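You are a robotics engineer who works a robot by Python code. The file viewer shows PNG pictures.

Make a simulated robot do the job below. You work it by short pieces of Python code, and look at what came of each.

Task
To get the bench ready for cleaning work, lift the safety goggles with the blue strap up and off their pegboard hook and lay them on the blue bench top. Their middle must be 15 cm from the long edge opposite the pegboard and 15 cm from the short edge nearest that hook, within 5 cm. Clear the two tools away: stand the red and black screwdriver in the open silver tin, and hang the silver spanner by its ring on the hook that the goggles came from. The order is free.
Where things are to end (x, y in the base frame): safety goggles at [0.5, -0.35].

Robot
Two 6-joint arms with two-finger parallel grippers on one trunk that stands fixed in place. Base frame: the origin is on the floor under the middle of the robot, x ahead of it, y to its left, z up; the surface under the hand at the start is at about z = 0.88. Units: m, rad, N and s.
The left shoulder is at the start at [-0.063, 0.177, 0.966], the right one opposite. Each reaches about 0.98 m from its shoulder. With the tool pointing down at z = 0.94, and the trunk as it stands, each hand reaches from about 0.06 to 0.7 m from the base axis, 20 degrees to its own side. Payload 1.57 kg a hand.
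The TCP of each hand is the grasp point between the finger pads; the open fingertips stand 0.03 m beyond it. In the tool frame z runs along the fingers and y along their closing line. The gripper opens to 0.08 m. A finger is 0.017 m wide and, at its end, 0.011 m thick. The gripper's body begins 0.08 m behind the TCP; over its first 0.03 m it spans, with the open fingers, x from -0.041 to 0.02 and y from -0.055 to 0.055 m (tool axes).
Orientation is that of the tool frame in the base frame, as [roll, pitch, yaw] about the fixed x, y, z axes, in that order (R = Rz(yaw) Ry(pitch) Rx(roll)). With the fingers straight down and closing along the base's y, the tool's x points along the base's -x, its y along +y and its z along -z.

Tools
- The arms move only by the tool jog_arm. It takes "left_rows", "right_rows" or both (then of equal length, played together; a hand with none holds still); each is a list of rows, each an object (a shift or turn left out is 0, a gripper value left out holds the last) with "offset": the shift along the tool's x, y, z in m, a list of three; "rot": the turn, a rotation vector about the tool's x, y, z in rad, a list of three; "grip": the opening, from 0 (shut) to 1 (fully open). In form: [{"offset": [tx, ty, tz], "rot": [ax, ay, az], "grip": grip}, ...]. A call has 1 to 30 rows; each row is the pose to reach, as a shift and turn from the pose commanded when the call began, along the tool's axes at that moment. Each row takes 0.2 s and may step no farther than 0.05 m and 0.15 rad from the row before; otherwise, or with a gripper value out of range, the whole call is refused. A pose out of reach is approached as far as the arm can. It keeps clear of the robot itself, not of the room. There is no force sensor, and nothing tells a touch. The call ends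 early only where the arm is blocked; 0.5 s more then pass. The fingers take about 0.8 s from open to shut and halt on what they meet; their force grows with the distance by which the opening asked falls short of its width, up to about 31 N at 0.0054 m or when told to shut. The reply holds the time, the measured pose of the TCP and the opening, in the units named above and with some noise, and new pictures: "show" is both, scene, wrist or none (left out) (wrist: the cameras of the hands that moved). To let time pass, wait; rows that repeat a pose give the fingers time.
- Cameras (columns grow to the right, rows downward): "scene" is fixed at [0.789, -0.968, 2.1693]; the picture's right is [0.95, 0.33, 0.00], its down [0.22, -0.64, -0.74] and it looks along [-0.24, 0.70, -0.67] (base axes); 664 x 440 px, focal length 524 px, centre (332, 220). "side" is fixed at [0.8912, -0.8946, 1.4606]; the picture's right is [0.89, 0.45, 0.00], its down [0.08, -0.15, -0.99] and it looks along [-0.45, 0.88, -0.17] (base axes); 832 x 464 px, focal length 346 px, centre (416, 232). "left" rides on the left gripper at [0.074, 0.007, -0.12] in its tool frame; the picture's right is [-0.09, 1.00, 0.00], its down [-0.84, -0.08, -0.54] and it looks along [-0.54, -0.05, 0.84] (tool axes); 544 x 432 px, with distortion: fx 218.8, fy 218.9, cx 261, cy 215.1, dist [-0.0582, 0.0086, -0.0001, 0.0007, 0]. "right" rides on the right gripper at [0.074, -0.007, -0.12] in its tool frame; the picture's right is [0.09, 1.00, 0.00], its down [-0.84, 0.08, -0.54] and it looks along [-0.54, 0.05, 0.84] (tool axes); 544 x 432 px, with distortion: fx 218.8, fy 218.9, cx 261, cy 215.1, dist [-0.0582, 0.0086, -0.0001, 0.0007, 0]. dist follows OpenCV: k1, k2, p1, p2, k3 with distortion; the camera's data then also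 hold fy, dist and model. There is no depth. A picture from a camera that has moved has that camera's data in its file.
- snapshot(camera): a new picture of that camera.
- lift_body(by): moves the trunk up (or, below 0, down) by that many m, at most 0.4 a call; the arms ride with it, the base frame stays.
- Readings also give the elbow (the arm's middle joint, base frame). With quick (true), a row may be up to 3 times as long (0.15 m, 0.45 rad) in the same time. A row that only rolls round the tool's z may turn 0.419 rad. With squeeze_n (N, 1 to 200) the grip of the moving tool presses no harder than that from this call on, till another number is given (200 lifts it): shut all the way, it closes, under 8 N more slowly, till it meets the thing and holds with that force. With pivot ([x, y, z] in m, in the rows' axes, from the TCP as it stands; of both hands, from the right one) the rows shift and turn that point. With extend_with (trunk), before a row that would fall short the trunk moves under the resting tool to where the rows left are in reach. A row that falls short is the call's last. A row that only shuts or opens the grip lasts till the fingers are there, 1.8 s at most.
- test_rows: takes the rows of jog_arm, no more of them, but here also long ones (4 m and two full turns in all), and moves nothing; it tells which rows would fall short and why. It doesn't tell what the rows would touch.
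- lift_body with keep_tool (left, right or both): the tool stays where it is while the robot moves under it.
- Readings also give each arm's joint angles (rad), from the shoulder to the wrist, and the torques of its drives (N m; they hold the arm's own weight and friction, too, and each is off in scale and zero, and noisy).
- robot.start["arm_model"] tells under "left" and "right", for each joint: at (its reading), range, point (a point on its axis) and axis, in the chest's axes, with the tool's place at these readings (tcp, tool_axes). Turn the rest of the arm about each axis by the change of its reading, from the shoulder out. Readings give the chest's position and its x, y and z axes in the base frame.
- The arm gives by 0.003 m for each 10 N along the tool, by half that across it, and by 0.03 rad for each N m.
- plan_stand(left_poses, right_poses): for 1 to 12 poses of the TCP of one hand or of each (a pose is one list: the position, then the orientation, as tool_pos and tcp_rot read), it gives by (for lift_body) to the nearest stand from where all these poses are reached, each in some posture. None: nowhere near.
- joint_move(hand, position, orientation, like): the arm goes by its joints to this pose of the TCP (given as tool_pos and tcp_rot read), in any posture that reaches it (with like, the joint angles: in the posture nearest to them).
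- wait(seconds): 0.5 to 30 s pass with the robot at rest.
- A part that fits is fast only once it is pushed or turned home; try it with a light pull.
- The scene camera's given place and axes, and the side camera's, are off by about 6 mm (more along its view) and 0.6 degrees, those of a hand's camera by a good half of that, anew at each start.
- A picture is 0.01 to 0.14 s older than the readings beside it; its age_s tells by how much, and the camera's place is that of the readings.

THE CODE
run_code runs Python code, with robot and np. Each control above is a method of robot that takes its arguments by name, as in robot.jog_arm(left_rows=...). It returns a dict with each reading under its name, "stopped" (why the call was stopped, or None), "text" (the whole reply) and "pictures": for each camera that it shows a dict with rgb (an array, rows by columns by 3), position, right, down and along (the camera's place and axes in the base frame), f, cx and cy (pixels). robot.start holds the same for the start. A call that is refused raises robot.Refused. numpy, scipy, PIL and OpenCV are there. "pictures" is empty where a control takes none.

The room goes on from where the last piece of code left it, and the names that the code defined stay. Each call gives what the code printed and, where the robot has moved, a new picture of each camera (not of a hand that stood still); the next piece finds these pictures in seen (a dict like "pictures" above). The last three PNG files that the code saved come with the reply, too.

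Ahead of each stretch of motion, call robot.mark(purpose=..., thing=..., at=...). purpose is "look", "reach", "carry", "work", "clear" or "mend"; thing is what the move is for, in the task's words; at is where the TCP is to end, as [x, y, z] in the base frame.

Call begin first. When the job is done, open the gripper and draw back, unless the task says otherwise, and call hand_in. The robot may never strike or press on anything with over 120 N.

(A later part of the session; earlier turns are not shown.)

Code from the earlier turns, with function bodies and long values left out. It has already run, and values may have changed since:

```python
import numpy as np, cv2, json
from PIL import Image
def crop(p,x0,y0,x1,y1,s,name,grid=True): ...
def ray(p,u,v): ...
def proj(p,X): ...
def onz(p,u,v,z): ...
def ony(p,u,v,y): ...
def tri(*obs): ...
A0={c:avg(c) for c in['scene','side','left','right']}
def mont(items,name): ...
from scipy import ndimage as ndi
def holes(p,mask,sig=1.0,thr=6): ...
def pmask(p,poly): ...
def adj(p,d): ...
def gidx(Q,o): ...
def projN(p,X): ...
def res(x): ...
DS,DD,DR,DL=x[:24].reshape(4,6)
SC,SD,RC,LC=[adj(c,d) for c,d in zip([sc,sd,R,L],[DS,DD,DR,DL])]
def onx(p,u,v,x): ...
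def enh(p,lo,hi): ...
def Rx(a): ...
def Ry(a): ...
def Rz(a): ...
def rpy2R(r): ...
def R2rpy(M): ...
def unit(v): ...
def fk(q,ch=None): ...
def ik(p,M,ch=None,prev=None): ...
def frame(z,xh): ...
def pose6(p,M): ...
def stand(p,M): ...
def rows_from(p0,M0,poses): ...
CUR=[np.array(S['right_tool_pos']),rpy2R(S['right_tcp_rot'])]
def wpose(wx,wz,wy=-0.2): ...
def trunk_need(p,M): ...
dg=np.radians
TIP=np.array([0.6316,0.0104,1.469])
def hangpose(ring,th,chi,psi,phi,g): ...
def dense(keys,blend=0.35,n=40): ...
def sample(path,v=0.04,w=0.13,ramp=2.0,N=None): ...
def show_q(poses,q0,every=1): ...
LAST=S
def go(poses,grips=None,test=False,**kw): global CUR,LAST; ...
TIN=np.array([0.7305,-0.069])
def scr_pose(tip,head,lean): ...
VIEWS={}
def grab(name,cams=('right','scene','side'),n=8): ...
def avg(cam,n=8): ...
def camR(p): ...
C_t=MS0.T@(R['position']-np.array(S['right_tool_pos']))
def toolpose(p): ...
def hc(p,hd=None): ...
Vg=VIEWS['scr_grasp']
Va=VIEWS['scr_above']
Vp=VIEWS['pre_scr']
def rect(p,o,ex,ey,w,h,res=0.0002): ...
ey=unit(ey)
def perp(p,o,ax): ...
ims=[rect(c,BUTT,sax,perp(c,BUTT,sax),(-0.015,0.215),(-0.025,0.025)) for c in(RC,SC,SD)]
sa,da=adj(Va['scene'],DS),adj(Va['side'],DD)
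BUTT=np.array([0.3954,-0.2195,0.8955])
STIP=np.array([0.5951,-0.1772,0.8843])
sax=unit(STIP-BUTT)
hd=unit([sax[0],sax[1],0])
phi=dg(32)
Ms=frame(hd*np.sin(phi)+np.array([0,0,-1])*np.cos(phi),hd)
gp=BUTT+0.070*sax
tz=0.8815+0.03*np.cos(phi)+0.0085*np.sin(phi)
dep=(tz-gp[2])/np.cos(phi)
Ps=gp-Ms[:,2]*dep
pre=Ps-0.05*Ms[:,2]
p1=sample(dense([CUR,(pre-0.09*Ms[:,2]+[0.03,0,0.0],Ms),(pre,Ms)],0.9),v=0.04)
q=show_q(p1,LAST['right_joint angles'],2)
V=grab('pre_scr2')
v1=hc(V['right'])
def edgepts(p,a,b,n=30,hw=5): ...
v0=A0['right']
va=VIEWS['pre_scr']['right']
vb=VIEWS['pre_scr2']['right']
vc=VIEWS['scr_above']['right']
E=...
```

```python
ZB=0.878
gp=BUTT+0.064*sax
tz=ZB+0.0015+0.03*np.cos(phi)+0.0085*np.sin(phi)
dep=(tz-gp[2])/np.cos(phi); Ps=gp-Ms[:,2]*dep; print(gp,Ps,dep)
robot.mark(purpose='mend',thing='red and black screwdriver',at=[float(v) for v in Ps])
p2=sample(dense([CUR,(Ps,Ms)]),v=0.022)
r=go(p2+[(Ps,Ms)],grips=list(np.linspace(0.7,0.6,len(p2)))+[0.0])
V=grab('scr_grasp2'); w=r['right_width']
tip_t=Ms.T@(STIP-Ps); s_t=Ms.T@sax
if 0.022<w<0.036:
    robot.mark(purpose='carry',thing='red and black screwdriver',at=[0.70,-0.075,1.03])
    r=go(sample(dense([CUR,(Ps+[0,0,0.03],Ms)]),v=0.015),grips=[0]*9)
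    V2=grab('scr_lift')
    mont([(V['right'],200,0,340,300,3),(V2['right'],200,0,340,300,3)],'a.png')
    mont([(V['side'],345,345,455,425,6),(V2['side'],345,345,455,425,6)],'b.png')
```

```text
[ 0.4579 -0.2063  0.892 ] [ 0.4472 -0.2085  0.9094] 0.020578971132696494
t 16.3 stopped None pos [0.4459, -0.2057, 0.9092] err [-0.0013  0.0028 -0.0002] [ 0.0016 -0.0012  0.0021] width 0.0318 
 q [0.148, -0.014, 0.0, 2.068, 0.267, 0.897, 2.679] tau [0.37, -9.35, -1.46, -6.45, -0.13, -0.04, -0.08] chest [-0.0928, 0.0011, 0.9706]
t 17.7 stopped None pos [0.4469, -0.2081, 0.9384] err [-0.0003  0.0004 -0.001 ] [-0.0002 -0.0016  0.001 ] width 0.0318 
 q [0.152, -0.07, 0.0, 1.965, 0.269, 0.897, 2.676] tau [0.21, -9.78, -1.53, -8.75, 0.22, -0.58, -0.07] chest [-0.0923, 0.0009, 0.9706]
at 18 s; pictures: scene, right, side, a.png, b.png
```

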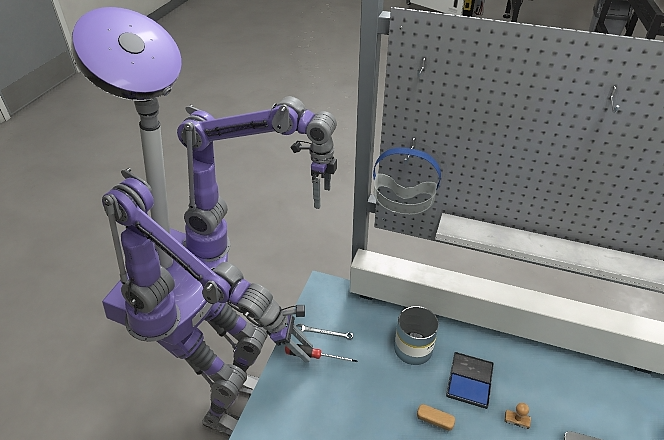

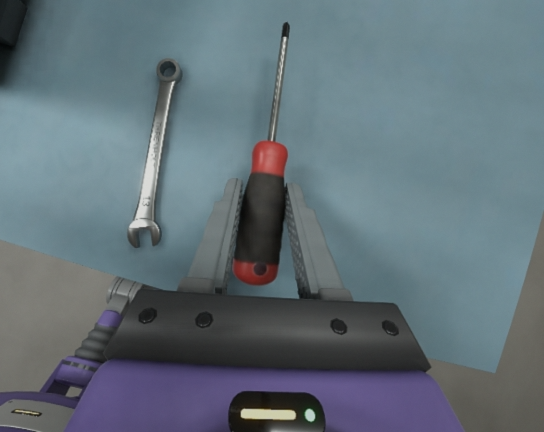

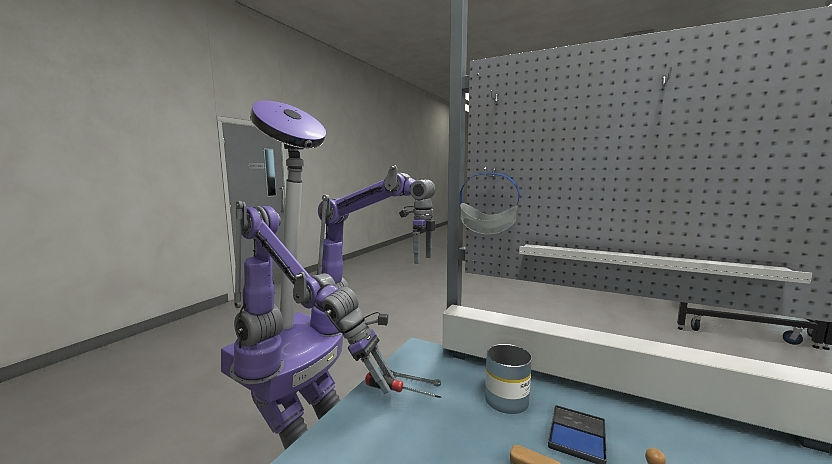

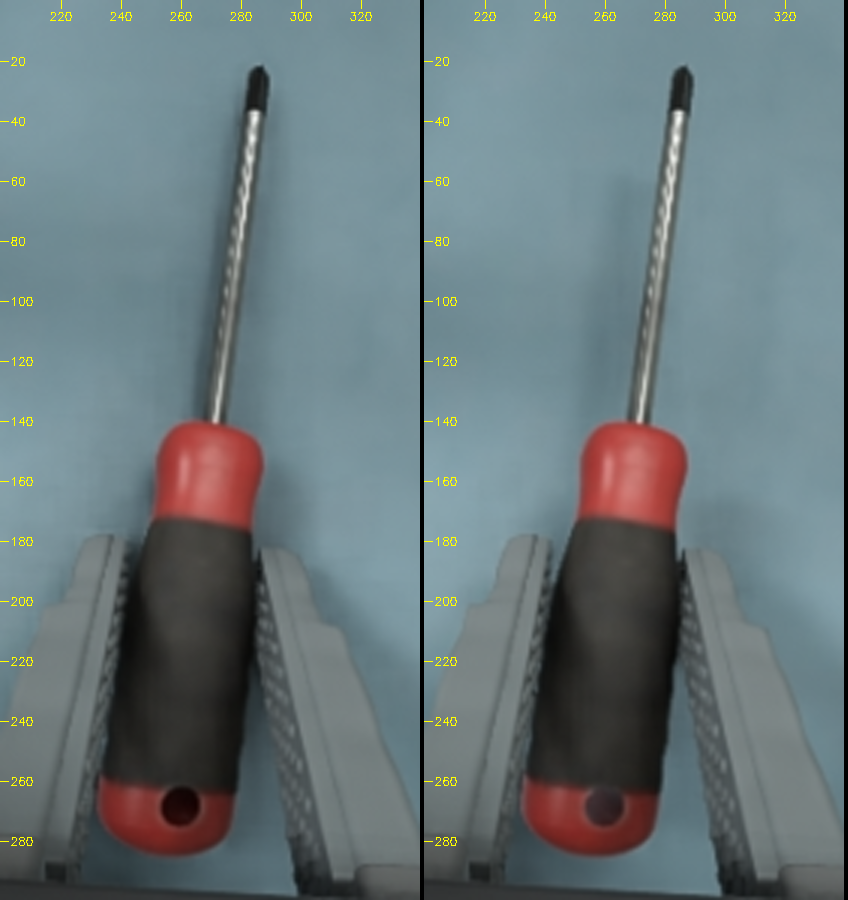

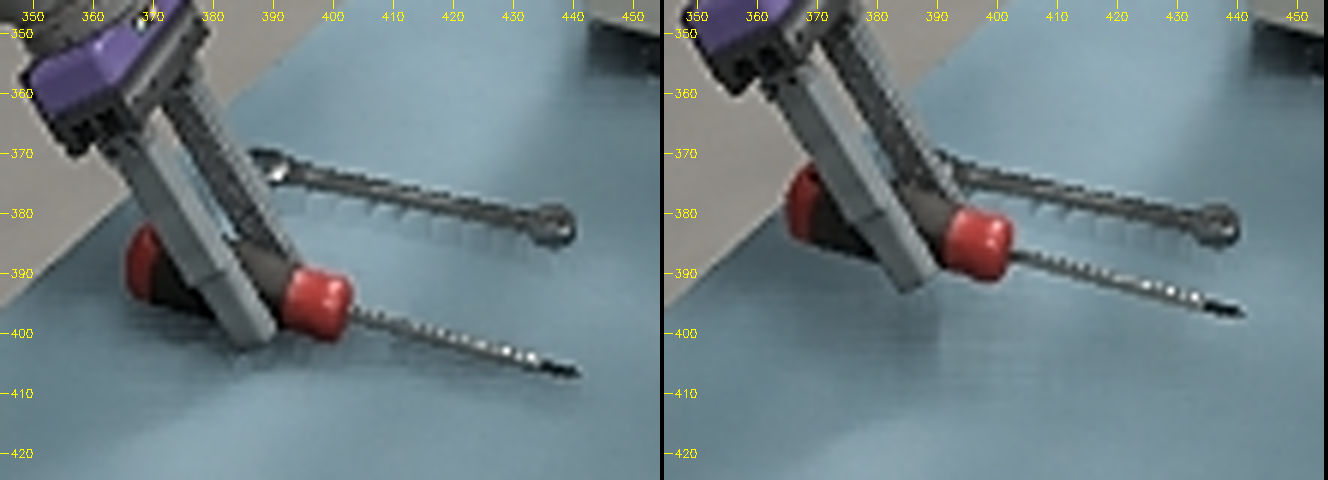

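```python
def hpr(head,pitch,roll):
    """tool z at heading, pitch from straight down; roll 0 = camera below/behind"""
    h=np.array([np.cos(head),np.sin(head),0]); z=h*np.sin(pitch)+np.array([0,0,-np.cos(pitch)])
    return frame(z,-h*np.cos(pitch)+np.array([0,0,-np.sin(pitch)]))@Rz(roll)
h0=np.arctan2(hd[1],hd[0]); print(np.abs(hpr(h0,phi,np.pi)-Ms).max())
vl=hc(VIEWS['scr_lift']['right']); pl,Ml=toolpose(VIEWS['scr_lift']['right'])
sl_,dl_=adj(VIEWS['scr_lift']['scene'],DS),adj(VIEWS['scr_lift']['side'],DD)
T,e=tri((vl,286,21.5),(dl_,441.3,396.3),(sl_,357.3,360.5)); print(T,e,Ml.T@(T-pl),tip_t)
def scr_pose(tip,head,lean):
    M=hpr(head,np.arccos(s_t[2])+lean,0); return np.array(tip)-M@tip_t,M
def smooth(t): t=np.clip(t,0,1); return t*t*(3-2*t)
def carry(head,lean,end_tip):
    pe,Me=scr_pose(end_tip,head,lean); a1=np.arccos(s_t[2])+lean
    base=dense([(CUR[0],np.eye(3)),(CUR[0]+[0.02,0,0.13],np.eye(3)),(pe+[-0.035,-0.01,0.035],np.eye(3)),(pe,np.eye(3))],[0.9,0.9])
    P=np.array([b[0] for b in base]); s=np.r_[0,np.cumsum(np.linalg.norm(np.diff(P,axis=0),axis=1))]; s/=s[-1]
    u=np.clip((s-0.06)/0.88,0,1)
    return [(p,hpr(h0+(head-h0)*k,phi+(a1-phi)*k,np.pi*(1-k))) for p,k in zip(P,u)]
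head=dg(-8)
p3=sample(carry(head,dg(12),np.r_[TIN,1.03]),v=0.035,w=0.12)
print(len(p3)); q=show_q(p3,LAST['right_joint angles'],3)
for p,M in p3[::2]+p3[-1:]: print((p+M@tip_t).round(3),(p+M@C_t).round(3),(p-0.22*M[:,2]).round(3))
go(p3,test=True)
```

```text
1.3877787807814457e-16
[ 0.5968 -0.1829  0.9142] [0.0006, 0.0003, 0.0009] [0.1154 0.0092 0.1013] [0.1148 0.     0.1014]
29
0 [ 0.449 -0.209  0.948] [ 0.15 -0.08  0.    1.93  0.27  0.9   2.67] 0.354
3 [ 0.459 -0.206  0.997] [ 0.15 -0.14  0.    1.79  0.27  0.84  2.42] 0.377
6 [ 0.474 -0.199  1.038] [ 0.12 -0.17  0.    1.68  0.25  0.75  2.11] 0.397
9 [ 0.494 -0.186  1.075] [ 0.07 -0.17  0.    1.6   0.19  0.67  1.84] 0.419
12 [ 0.519 -0.169  1.106] [ 0.   -0.14  0.    1.53  0.08  0.58  1.63] 0.442
15 [ 0.547 -0.148  1.132] [-0.07 -0.09  0.    1.49 -0.1   0.51  1.48] 0.465
18 [ 0.576 -0.126  1.155] [-0.14 -0.03  0.    1.45 -0.33  0.46  1.37] 0.489
21 [ 0.605 -0.104  1.177] [-0.2   0.05  0.    1.41 -0.59  0.45  1.29] 0.514
24 [ 0.636 -0.082  1.196] [-0.25  0.14  0.    1.37 -0.85  0.46  1.2 ] 0.54
27 [ 0.677 -0.064  1.181] [-0.28  0.27  0.    1.4  -1.02  0.48  1.09] 0.557
28 [ 0.683 -0.062  1.175] [-0.28  0.29  0.    1.41 -1.01  0.48  1.09] 0.559
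max joint step [0.02 0.05 0.   0.07 0.09 0.03 0.11]
[ 0.596 -0.177  0.923] [ 0.446 -0.204  1.09 ] [ 0.334 -0.233  1.134]
[ 0.6   -0.161  0.961] [ 0.445 -0.192  1.124] [ 0.335 -0.231  1.166]
[ 0.599 -0.135  0.992] [ 0.439 -0.173  1.148] [ 0.334 -0.225  1.188]
[ 0.597 -0.111  1.017] [ 0.433 -0.154  1.167] [ 0.336 -0.218  1.208]
[ 0.597 -0.088  1.035] [ 0.43  -0.135  1.181] [ 0.34  -0.207  1.226]
[ 0.597 -0.068  1.046] [ 0.429 -0.116  1.189] [ 0.347 -0.193  1.242]
[ 0.601 -0.051  1.052] [ 0.43  -0.099  1.193] [ 0.357 -0.177  1.254]
[ 0.607 -0.039  1.052] [ 0.435 -0.085  1.193] [ 0.368 -0.16   1.264]
[ 0.616 -0.032  1.049] [ 0.443 -0.072  1.189] [ 0.381 -0.141  1.272]
[ 0.628 -0.031  1.046] [ 0.453 -0.063  1.186] [ 0.395 -0.121  1.278]
[ 0.643 -0.035  1.046] [ 0.465 -0.057  1.184] [ 0.409 -0.101  1.285]
[ 0.66  -0.044  1.048] [ 0.479 -0.054  1.185] [ 0.423 -0.081  1.291]
[ 0.682 -0.056  1.052] [ 0.498 -0.052  1.184] [ 0.44  -0.061  1.293]
[ 0.708 -0.072  1.047] [ 0.521 -0.054  1.173] [ 0.461 -0.043  1.281]
[ 0.73  -0.069  1.03 ] [ 0.543 -0.048  1.155] [ 0.483 -0.034  1.262]
[ 0.73  -0.069  1.03 ] [ 0.543 -0.048  1.155] [ 0.483 -0.034  1.262]
TEST: every row is in reach
at 18 s; pictures: scene, side
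```

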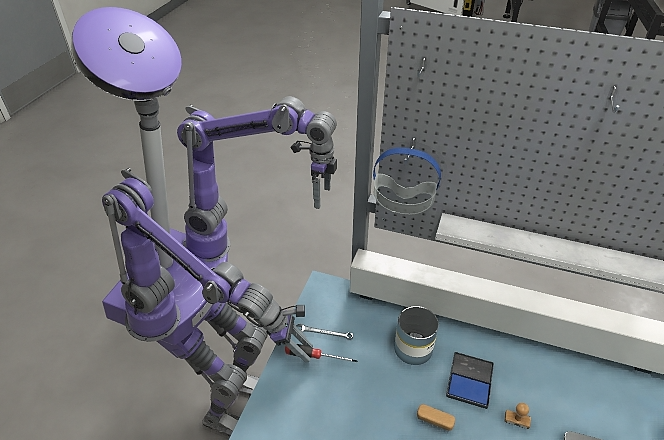

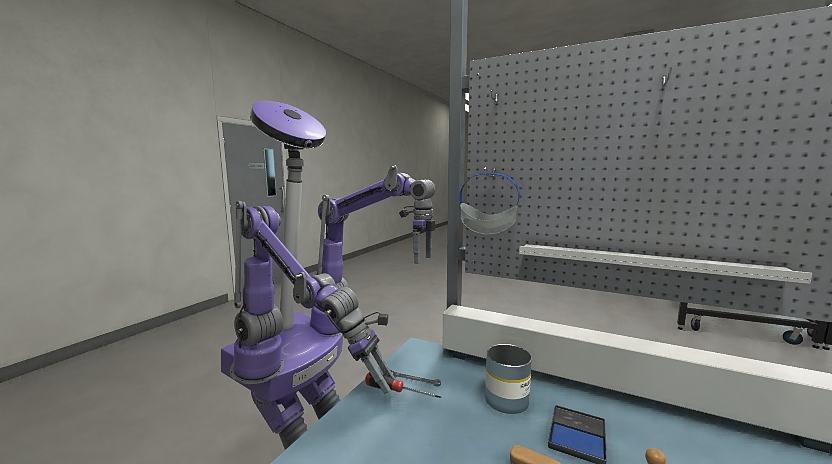

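```python
tip_t=np.array([0.1152,0.0075,0.1013])
head=dg(-2)
p3=sample(carry(head,dg(12),np.r_[TIN+[0.003,0],1.028]),v=0.035,w=0.12)
fin=scr_pose(np.r_[TIN+[0.006,0],0.883],head,dg(15))
robot.mark(purpose='carry',thing='red and black screwdriver',at=[float(v) for v in fin[0]])
r=go(p3,grips=[0]*30)
V=grab('scr_above2')
mont([(V['scene'],370,230,470,380,6),(V['side'],450,250,560,420,5)],'b.png')
crop(V['right'],100,0,444,320,3,'a.png')
```

```text
t 23.9 stopped None pos [0.6849, -0.0742, 1.1739] err [-0.0005  0.0006  0.0002] [ 0.0051  0.0027 -0.0001] width 0.0318 
 q [-0.22, 0.269, 0.0, 1.417, -0.78, 0.351, 0.822] tau [-0.12, -17.09, -1.26, -9.97, -0.18, -0.69, -0.18] chest [-0.0925, 0.0009, 0.9706]
at 24 s; pictures: scene, right, side, b.png, a.png
```

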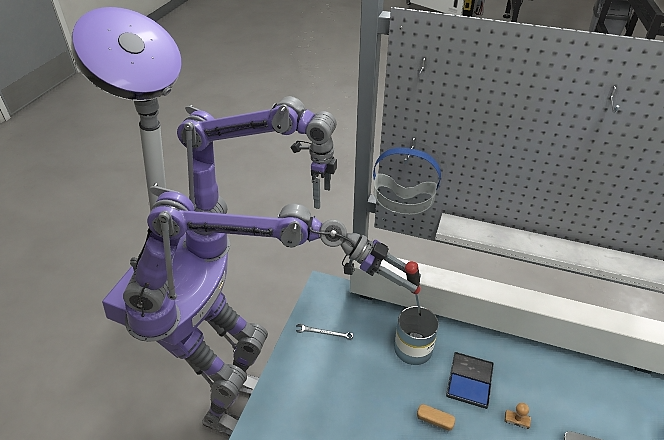

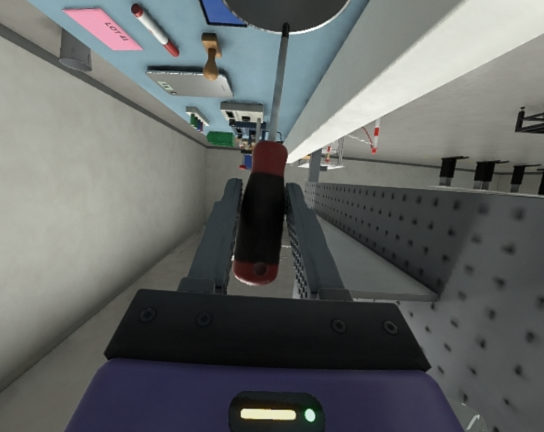

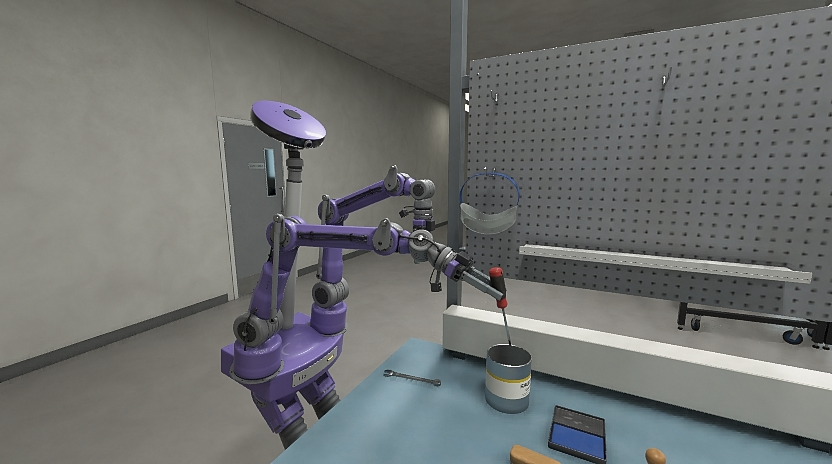

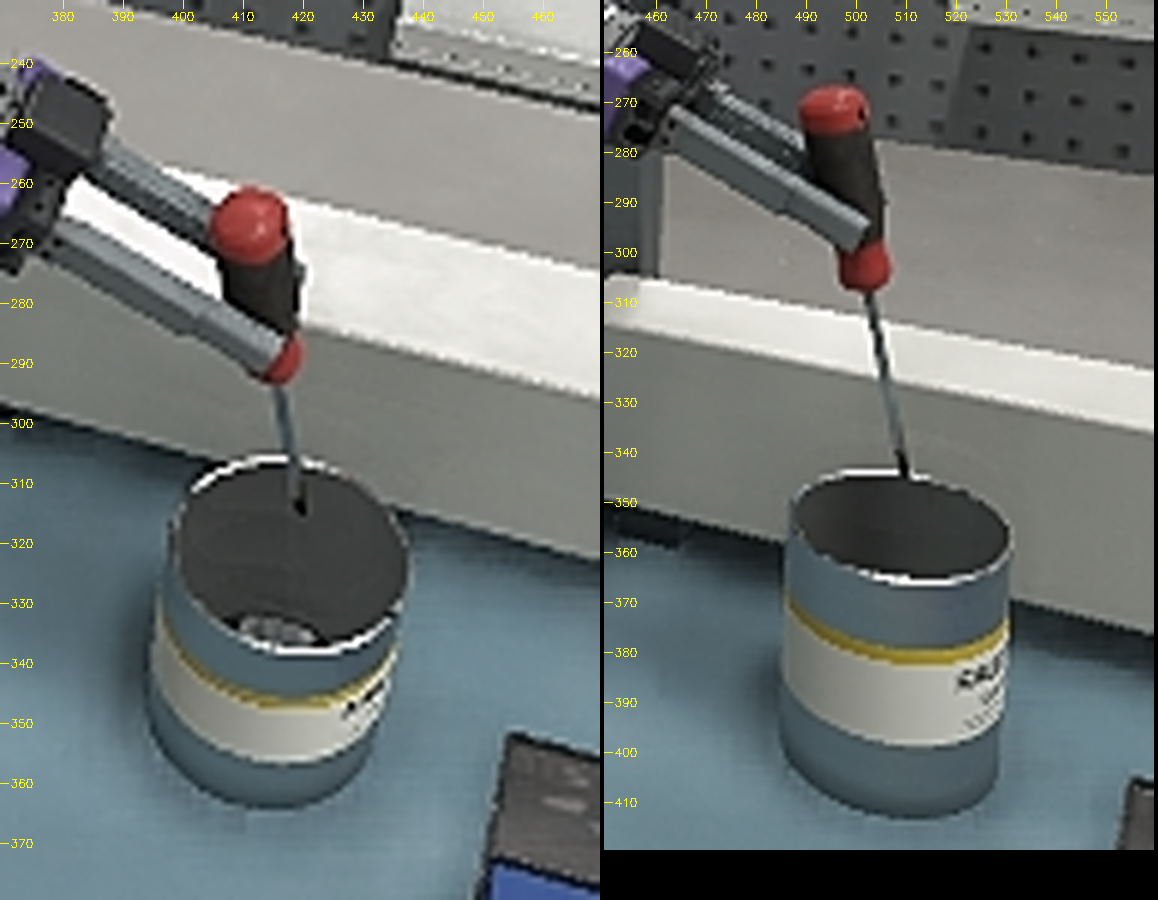

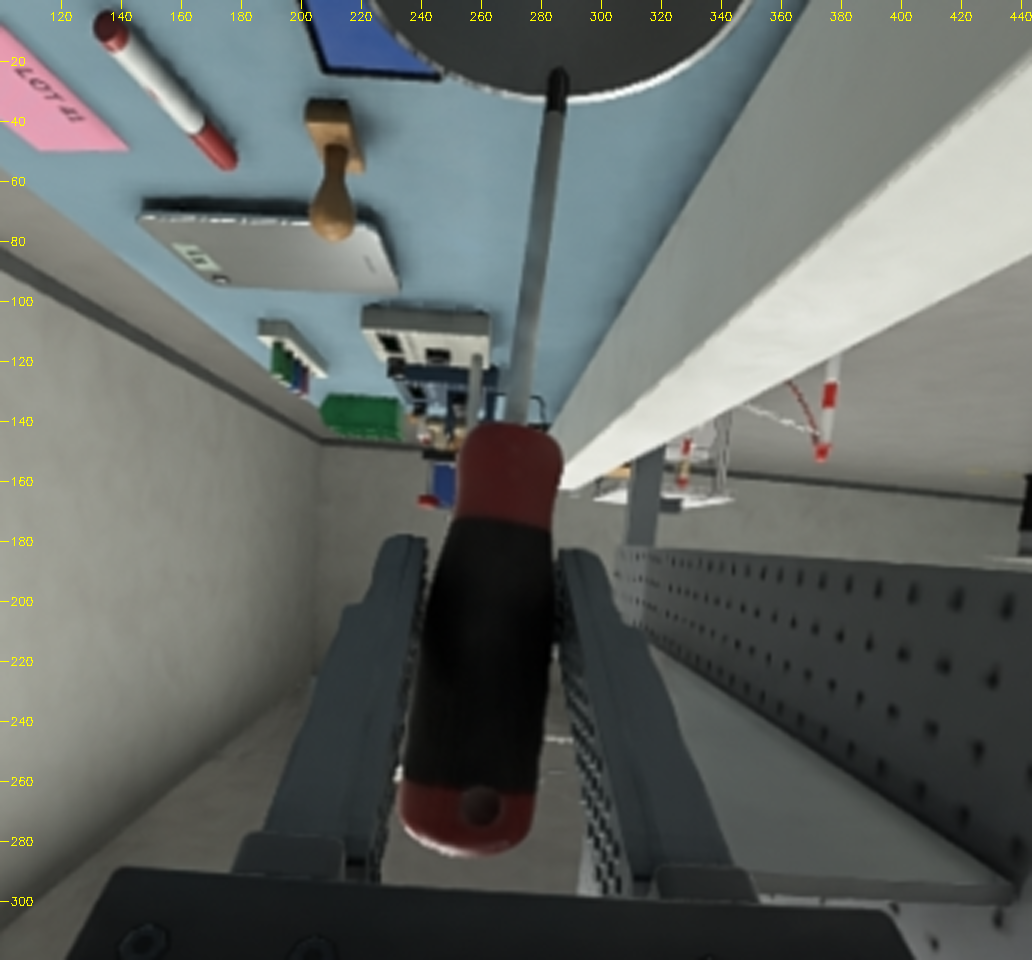

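```python
s2,d2=adj(V['scene'],DS),adj(V['side'],DD)
T,e=tri((s2,419.8,315.3),(d2,509.7,345),(hc(V['right']),286,22)); print('tip',T,e,CUR[0]+CUR[1]@tip_t)
for z in(0.878,0.882,0.886,0.89):
    X=onz(SC,414.5,332,z); print(z,X,np.linalg.norm(X[:2]-TIN))
fin=scr_pose(np.r_[TIN+[0.006,0],0.8825],head,dg(14))
p4=sample(dense([CUR,fin]),v=0.028,ramp=3)
show_q(p4,LAST['right_joint angles'],3)
r=go(p4,grips=[0]*30)
V=grab('scr_down')
mont([(V['scene'],360,260,460,380,6),(V['side'],440,290,560,420,6)],'b.png')
```

```text
tip [ 0.7331 -0.0671  1.0285] [0.0004, 0.0002, 0.0002] [ 0.7335 -0.069   1.028 ]
0.878 [ 0.7235 -0.0134  0.878 ] 0.05602369271616137
0.882 [ 0.7237 -0.0164  0.882 ] 0.05306903093014939
0.886 [ 0.7239 -0.0193  0.886 ] 0.05011498514983514
0.89 [ 0.7241 -0.0223  0.89  ] 0.047161671128831066
0 [ 0.685 -0.075  1.17 ] [-0.22  0.27  0.    1.44 -0.78  0.35  0.82] 0.55
3 [ 0.685 -0.075  1.112] [-0.21  0.28  0.    1.62 -0.81  0.33  0.84] 0.518
6 [ 0.684 -0.075  1.043] [-0.21  0.34  0.    1.83 -0.84  0.32  0.87] 0.485
8 [ 0.683 -0.075  1.026] [-0.21  0.36  0.    1.88 -0.85  0.32  0.88] 0.479
max joint step [0.   0.02 0.   0.08 0.01 0.01 0.01]
t 26.2 stopped None pos [0.6817, -0.0726, 1.0277] err [-0.0016  0.002   0.0012] [ 0.0016 -0.0012  0.0006] width 0.0318 
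 q [-0.213, 0.358, 0.0, 1.88, -0.86, 0.319, 0.892] tau [-1.3, -16.68, -1.79, -7.51, 0.1, 0.28, 0.0] chest [-0.093, -0.0001, 0.9709]
at 26 s; pictures: scene, right, side, b.png
```

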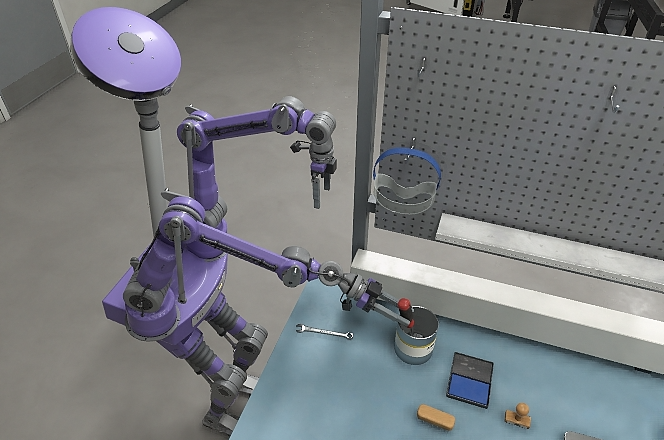

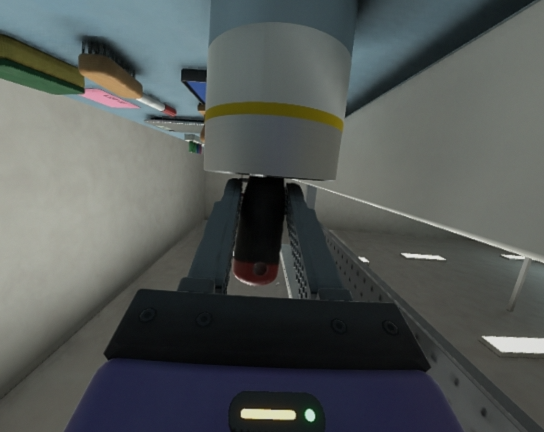

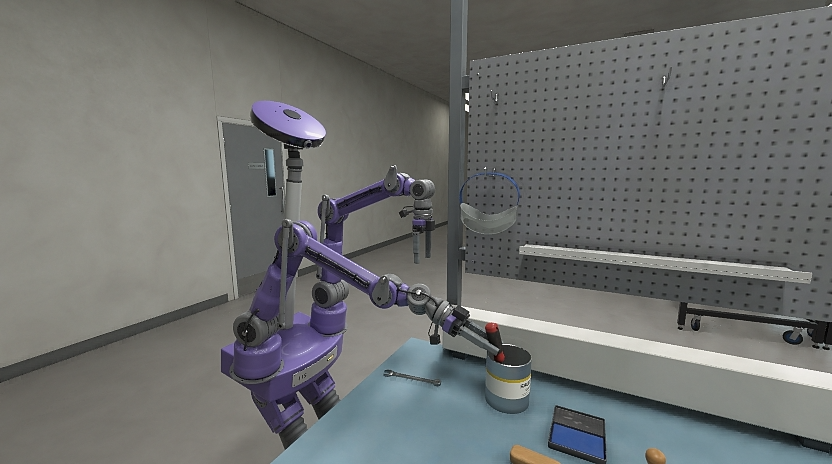

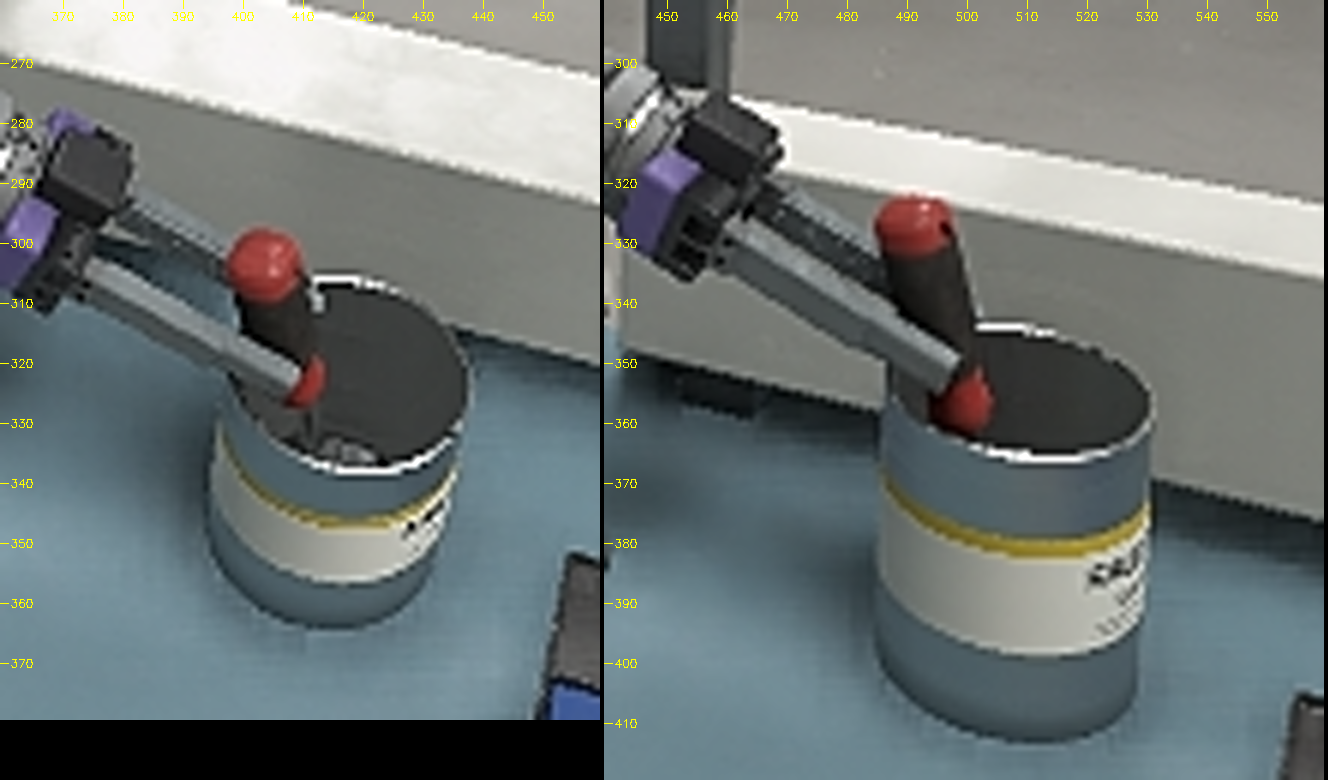

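```python
CUS={'btop':[(376.0,189),(379.7,193.1),(384.2,196.8),(389.7,200),(397,202.7),(403.3,203.8),(410.6,204.1),(417.9,203.3),(425.1,200.9),(430.6,197.4),(434.2,192.7),(435.6,187.2)],
'ntop':[(377.4,174),(383.3,174),(388.8,176.1),(393.3,179.5),(397.4,184),(401.5,186.5),(405.1,187.7),(413.3,187),(417.9,184.5),(423.3,182.4),(429.7,182),(434.7,182.5)],
'bbot':[(376.5,199),(380.6,204),(387,208.3),(393.3,211.1),(400.6,213),(408.8,213.6),(416,212.9),(423.3,210.4),(428.8,206.8),(432,202.7)]}
CUD={'btop':[(460,205),(463.1,209.7),(468.6,214.3),(474,217.4),(479,219.1),(484.5,220),(490.4,220),(495.9,218.8),(504,215.4),(512.2,210.9),(517,205.4)],
'ntop':[(462.2,202.8),(466.8,203.8),(472.2,207.2),(477.7,210.2),(482.7,213.1),(488.6,214.5),(497.7,213.6),(504,210.6),(511.3,207),(516.3,205)],
'bbot':[(460.9,219),(464.5,224.5),(470.4,229),(476.8,232),(484,233.1),(492.2,233),(500.4,230.9),(507.7,227.2),(513.1,222.7),(515.4,218.6)]}
GOG={}
for k in CUS:
    D=np.array(CUD[k]); t=np.linspace(0,len(D)-1,300); DDn=np.c_[np.interp(t,np.arange(len(D)),D[:,0]),np.interp(t,np.arange(len(D)),D[:,1])]
    out=[]
    for uv in CUS[k]:
        best=min((tri((SC,)+uv,(SD,)+tuple(w)) for w in DDn),key=lambda r:r[1][0]); out.append(best[0]); print(k,best)
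    GOG[k]=np.array(out)
```

```text
btop (array([0.5686, 0.015 , 1.3603]), [0.0, 0.0])
btop (array([0.5787, 0.0144, 1.3505]), [0.0, 0.0])
btop (array([0.5908, 0.0142, 1.3421]), [0.0001, 0.0001])
btop (array([0.605 , 0.0153, 1.3348]), [0.0001, 0.0001])
btop (array([0.6236, 0.0163, 1.3303]), [0.0001, 0.0001])
btop (array([0.6392, 0.0185, 1.3293]), [0.0, 0.0])
btop (array([0.6569, 0.0202, 1.3319]), [0.0, 0.0])
btop (array([0.6743, 0.0207, 1.3389]), [0.0001, 0.0001])
btop (array([0.6901, 0.025 , 1.3475]), [0.0001, 0.0001])
btop (array([0.7009, 0.0341, 1.3543]), [0.0, 0.0])
btop (array([0.7064, 0.0456, 1.3616]), [0.0001, 0.0001])
btop (array([0.7061, 0.0644, 1.3643]), [0.0, 0.0])
ntop (array([0.5581, 0.0649, 1.3678]), [0.0, 0.0])
ntop (array([0.5701, 0.0798, 1.3601]), [0.0, 0.0])
ntop (array([0.5832, 0.0869, 1.3515]), [0.0001, 0.0001])
ntop (array([0.5962, 0.0837, 1.3461]), [0.0001, 0.0001])
ntop (array([0.6096, 0.0749, 1.3416]), [0.0, 0.0])
ntop (array([0.6214, 0.071 , 1.3395]), [0.0001, 0.0001])
ntop (array([0.6307, 0.0707, 1.3382]), [0.0001, 0.0001])
ntop (array([0.6502, 0.0772, 1.3406]), [0.0001, 0.0001])
ntop (array([0.6597, 0.0862, 1.3444]), [0.0, 0.0])
ntop (array([0.6718, 0.0905, 1.351 ]), [0.0, 0.0])
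ntop (array([0.6879, 0.0859, 1.3599]), [0.0, 0.0])
ntop (array([0.7008, 0.0799, 1.366 ]), [0.0, 0.0])
bbot (array([0.5687, 0.0292, 1.317 ]), [0.0, 0.0])
bbot (array([0.5811, 0.0244, 1.3077]), [0.0001, 0.0001])
bbot (array([0.5984, 0.0246, 1.298 ]), [0.0001, 0.0001])
bbot (array([0.6152, 0.0255, 1.2927]), [0.0001, 0.0001])
bbot (array([0.6342, 0.0253, 1.2919]), [0.0, 0.0])
bbot (array([0.6546, 0.0277, 1.2937]), [0.0001, 0.0001])
bbot (array([0.6721, 0.0297, 1.2994]), [0.0001, 0.0001])
bbot (array([0.6883, 0.0347, 1.3082]), [0.0001, 0.0001])
bbot (array([0.6997, 0.0413, 1.3178]), [0.0, 0.0])
bbot (array([0.7049, 0.0511, 1.3248]), [0.0001, 0.0001])
at 26 s; pictures: none, as the robot has not moved
```

```python
gdn=unit([-0.07,0.985,0.16]); gw=unit(np.array([0.997,0.07,0])-gdn*(gdn@[0.997,0.07,0])); gb=np.cross(gw,gdn); print(gb)
BROW=np.array([0.634,0.0216,1.311]); a=dg(28)
Mg=frame(np.cos(a)*gdn+np.sin(a)*gw,-gw); Pg=BROW+0.012*Mg[:,2]; preg=Pg-0.08*Mg[:,2]
print(ik(Pg,Mg),ik(Pg+[0,0,0.038],Mg),ik(Pg+[0,-0.09,0.038],Mg))
def hand_pts(p,M,w=0.08):
    P=[[x,s*y,z] for x in(-.0085,.0085) for s in(-1,1) for y in(w/2,w/2+0.012) for z in(0.03,0,-0.04,-0.08)]
    P+=[[x,y,z] for x in(-.045,0,.025) for y in(-.057,0,.057) for z in(-0.08,-0.11,-0.14)]
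    P+=[[0.074+x,-0.007+y,-0.12+z] for x in(-.025,.025) for y in(-.025,.025) for z in(-.025,.015)]
    P+=[[0.055*np.cos(t),0.055*np.sin(t),z] for t in np.linspace(0,6.28,8) for z in(-0.18,-0.22,-0.26)]
    return p+np.array(P)@M.T
OBS={'beam':([0.503,0.047,0.88],[2,0.125,1.026]),'board':([0.553,0.1037,1.149],[2,0.12,1.8]),'post':([0.48,0.118,0],[0.525,0.18,2.2]),'shelf':([0.731,0.0,1.245],[1.3,0.104,1.272]),
'tin':([0.677,-0.123,0.88],[0.784,-0.015,1.003]),'bench':([0.35,-0.5,0.8],[2,0.12,0.879]),'goggles':([0.553,0.012,1.29],[0.713,0.098,1.457]),'hook':([0.629,0.007,1.446],[0.635,0.104,1.472]),
'driver':([0.64,-0.092,1.0],[0.71,-0.05,1.085]),'left':([0.28,0.115,1.14],[0.42,0.24,1.48])}
def clear(poses,w=0.08,extra=None,skip=()):
    out={}
    for k,(lo,hi) in OBS.items():
        if k in skip: continue
        ds=[]
        for ps in poses:
            P=hand_pts(ps[0],ps[1],w)
            if extra is not None: P=np.r_[P,ps[0]+extra@ps[1].T]
            ds.append(np.linalg.norm(np.maximum(0,np.maximum(np.array(lo)-P,P-np.array(hi))),axis=1).min())
        out[k]=(round(float(min(ds)),3),int(np.argmin(ds)))
    print(out)
def jpath(pts,q0,q1,blend,s0=0.0,s1=1.0,M0=None,M1=None):
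    base=dense([(np.array(p,float),np.eye(3)) for p in pts],blend)
    P=np.array([b[0] for b in base]); s=np.r_[0,np.cumsum(np.linalg.norm(np.diff(P,axis=0),axis=1))]; s/=s[-1]
    u=np.clip((s-s0)/(s1-s0),0,1); u=0.5*u+0.5*smooth(u)
    return [(p,fk(q0+(q1-q0)*k)[1]) for p,k in zip(P,u)]
q0=ik(*CUR,prev=np.array(LAST['right_joint angles']))[0]; q1=ik(preg,Mg,prev=np.array([0,0.3,0,1.1,1.7,1.1,-0.2]))[0]
back=CUR[0]+[-0.115,0,0.04]
p5=sample(jpath([CUR[0],back,preg-0.04*Mg[:,2]+[0,0,-0.02],preg],q0,q1,[0.45,0.9],0.2,0.97),v=0.035,w=0.13)
print(len(p5)); show_q(p5,q0,2); clear(p5,0.07); clear(p5[4:],0.075); go(p5,test=True)
```

```text
[ 0.0112 -0.1595  0.9871]
(array([-0.019 ,  0.4694,  0.    ,  1.2397,  1.7951,  1.1637, -0.1632]), np.float64(0.6117286629342223)) (array([-0.0192,  0.513 ,  0.    ,  1.0862,  1.7951,  1.1635, -0.1633]), np.float64(0.6331210901561889)) (array([ 0.1438,  0.5406,  0.    ,  1.0692,  1.7831,  1.3227, -0.126 ]), np.float64(0.6371181295272293))
22
0 [ 0.675 -0.075  1.029] [-0.21  0.34  0.    1.88 -0.86  0.32  0.89] 0.473
2 [ 0.619 -0.075  1.049] [-0.24  0.17  0.    1.9  -0.91  0.34  0.94] 0.429
4 [ 0.582 -0.075  1.077] [-0.27  0.05  0.    1.73 -0.7   0.49  0.94] 0.44
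6 [ 0.573 -0.075  1.109] [-0.24  0.04  0.    1.53 -0.38  0.59  0.83] 0.485
8 [ 0.576 -0.075  1.138] [-0.16  0.09  0.    1.36  0.01  0.67  0.63] 0.531
10 [ 0.579 -0.075  1.165] [-0.07  0.15  0.    1.24  0.41  0.78  0.41] 0.564
12 [ 0.581 -0.075  1.19 ] [0.03 0.21 0.   1.19 0.75 0.93 0.23] 0.583
14 [ 0.584 -0.076  1.216] [0.11 0.26 0.   1.2  1.05 1.09 0.11] 0.588
16 [ 0.587 -0.075  1.242] [0.17 0.29 0.   1.25 1.31 1.22 0.02] 0.585
18 [ 0.593 -0.068  1.271] [ 0.18  0.31  0.    1.32  1.57  1.3  -0.05] 0.578
20 [ 0.603 -0.046  1.297] [ 0.13  0.35  0.    1.36  1.78  1.31 -0.13] 0.576
21 [ 0.606 -0.04   1.301] [ 0.12  0.35  0.    1.34  1.78  1.3  -0.13] 0.581
max joint step [0.05 0.1  0.   0.1  0.2  0.08 0.11]
{'beam': (0.062, 0), 'board': (0.106, 21), 'post': (0.126, 4), 'shelf': (0.106, 21), 'tin': (0.008, 0), 'bench': (0.096, 0), 'goggles': (0.024, 21), 'hook': (0.098, 21), 'driver': (0.009, 2), 'left': (0.124, 3)}
{'beam': (0.082, 0), 'board': (0.105, 17), 'post': (0.126, 0), 'shelf': (0.106, 17), 'tin': (0.089, 0), 'bench': (0.162, 0), 'goggles': (0.026, 17), 'hook': (0.096, 17), 'driver': (0.024, 0), 'left': (0.125, 0)}
TEST: every row is in reach
at 26 s; pictures: scene, side
```

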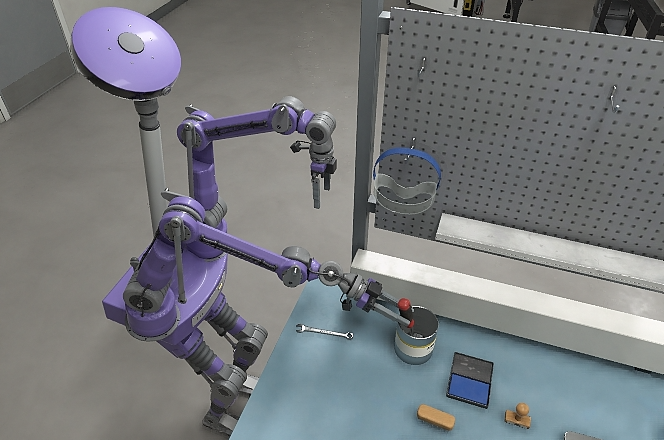

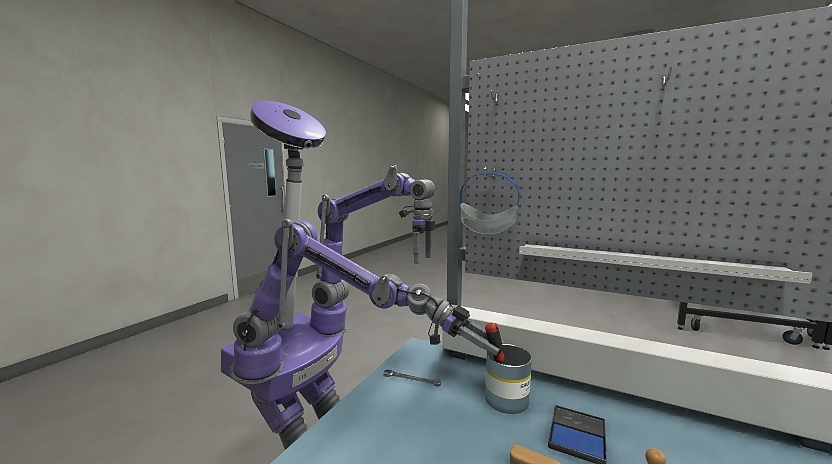

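```python
robot.mark(purpose='clear',thing='red and black screwdriver',at=[float(v) for v in back])
r=go([tuple(CUR)]*2,grips=[0.47,0.75])
V=grab('scr_rel')
mont([(V['scene'],360,260,460,380,6),(V['side'],440,290,560,420,6)],'b.png')
```

```text
t 27.3 stopped None pos [0.6839, -0.0738, 1.0257] err [ 0.0006  0.0008 -0.0008] [ 0.0015 -0.0032  0.0006] width 0.0598 
 q [-0.211, 0.363, 0.0, 1.885, -0.862, 0.318, 0.894] tau [-0.37, -18.42, -1.56, -9.25, -0.17, -0.51, -0.03] chest [-0.0922, 0.0004, 0.9708]
at 27 s; pictures: scene, right, side, b.png
```

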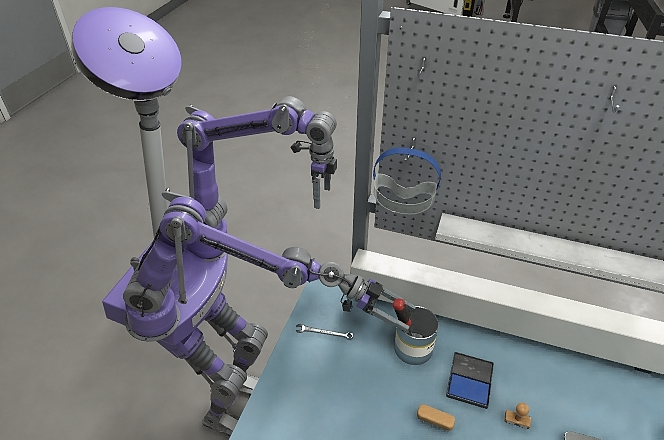

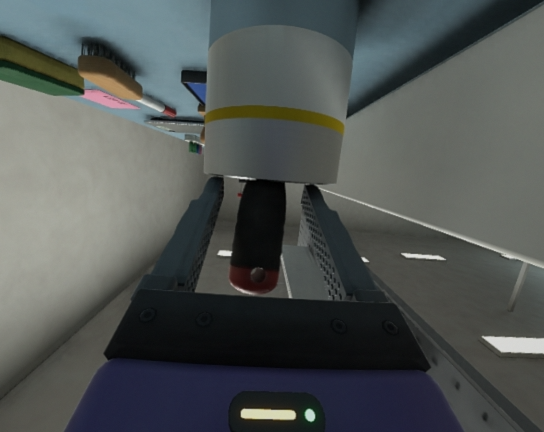

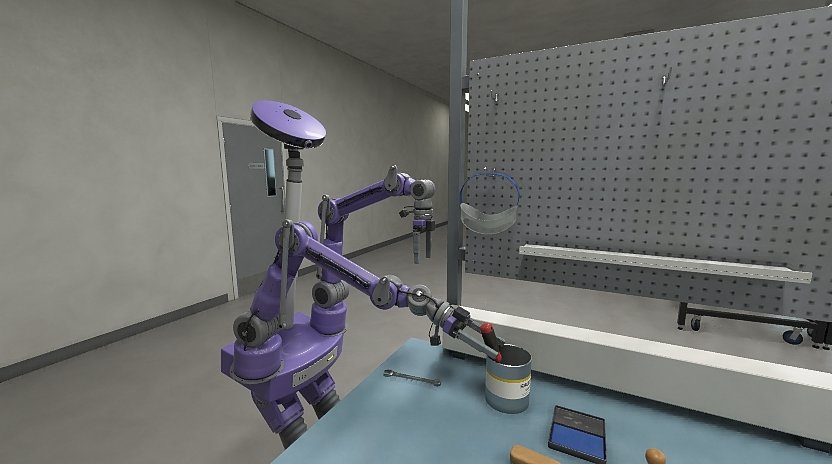

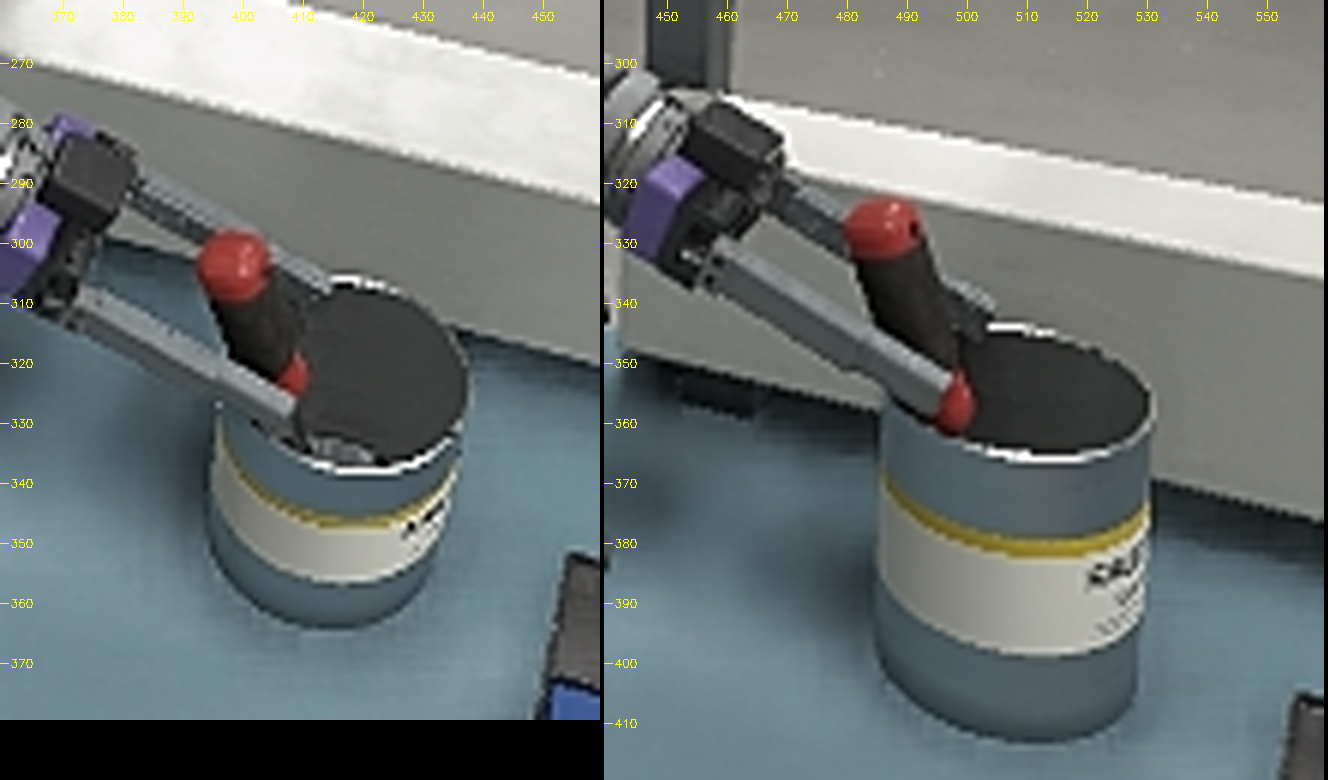

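```python
back=CUR[0]+[-0.10,0,0.04]
robot.mark(purpose='clear',thing='red and black screwdriver',at=[float(v) for v in back])
pa=sample(dense([CUR,(back,CUR[1])]),v=0.035)
r=go(pa,grips=np.linspace(0.78,0.9,len(pa)))
q0=ik(*CUR,prev=np.array(LAST['right_joint angles']))[0]
p5=sample(jpath([CUR[0],preg-0.04*Mg[:,2]+[0,0,-0.02],preg],q0,q1,[0.9],0.0,0.97),v=0.035,w=0.13)
print(len(p5)); clear(p5,0.075)
robot.mark(purpose='reach',thing='safety goggles with the blue strap',at=[float(v) for v in Pg])
r=go(p5,grips=[0.95]*30)
V=grab('pre_gog'); v1=hc(V['right'])
im=cv2.resize(V['right']['rgb'],None,fx=2.5,fy=2.5,interpolation=cv2.INTER_CUBIC)
def dot(im,p,X,s,c=(255,0,0),o=(0,0),rad=3):
    u=(proj(p,X)-o+0.5)*s; cv2.circle(im,(int(u[0]),int(u[1])),rad,c,1)
for k in GOG:
    for X in GOG[k]: dot(im,v1,X,2.5)
dot(im,v1,TIP,2.5,(0,255,0)); dot(im,v1,BROW,2.5,(255,255,0))
Image.fromarray(im).save('a.png')
```

```text
t 28.9 stopped None pos [0.5841, -0.0724, 1.0651] err [ 0.0008  0.0022 -0.0014] [ 0.0015 -0.0032  0.0006] width 0.0716 
 q [-0.265, 0.059, 0.0, 1.88, -0.955, 0.36, 0.993] tau [-0.21, -12.91, -1.61, -9.68, -0.29, -0.33, -0.07] chest [-0.092, 0.0004, 0.9708]
20
{'beam': (0.079, 0), 'board': (0.105, 19), 'post': (0.124, 2), 'shelf': (0.106, 19), 'tin': (0.084, 0), 'bench': (0.142, 0), 'goggles': (0.026, 19), 'hook': (0.096, 19), 'driver': (0.024, 1), 'left': (0.123, 1)}
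t 33.3 stopped None pos [0.606, -0.0399, 1.3021] err [-0.0004 -0.0001  0.0007] [-0.0023  0.0023  0.0031] width 0.0756 
 q [0.119, 0.351, 0.0, 1.342, 1.782, 1.299, -0.129] tau [0.27, -17.93, -1.42, -9.59, 0.86, 0.25, -0.01] chest [-0.0921, 0.0004, 0.9708]
at 33 s; pictures: scene, right, side, a.png
```

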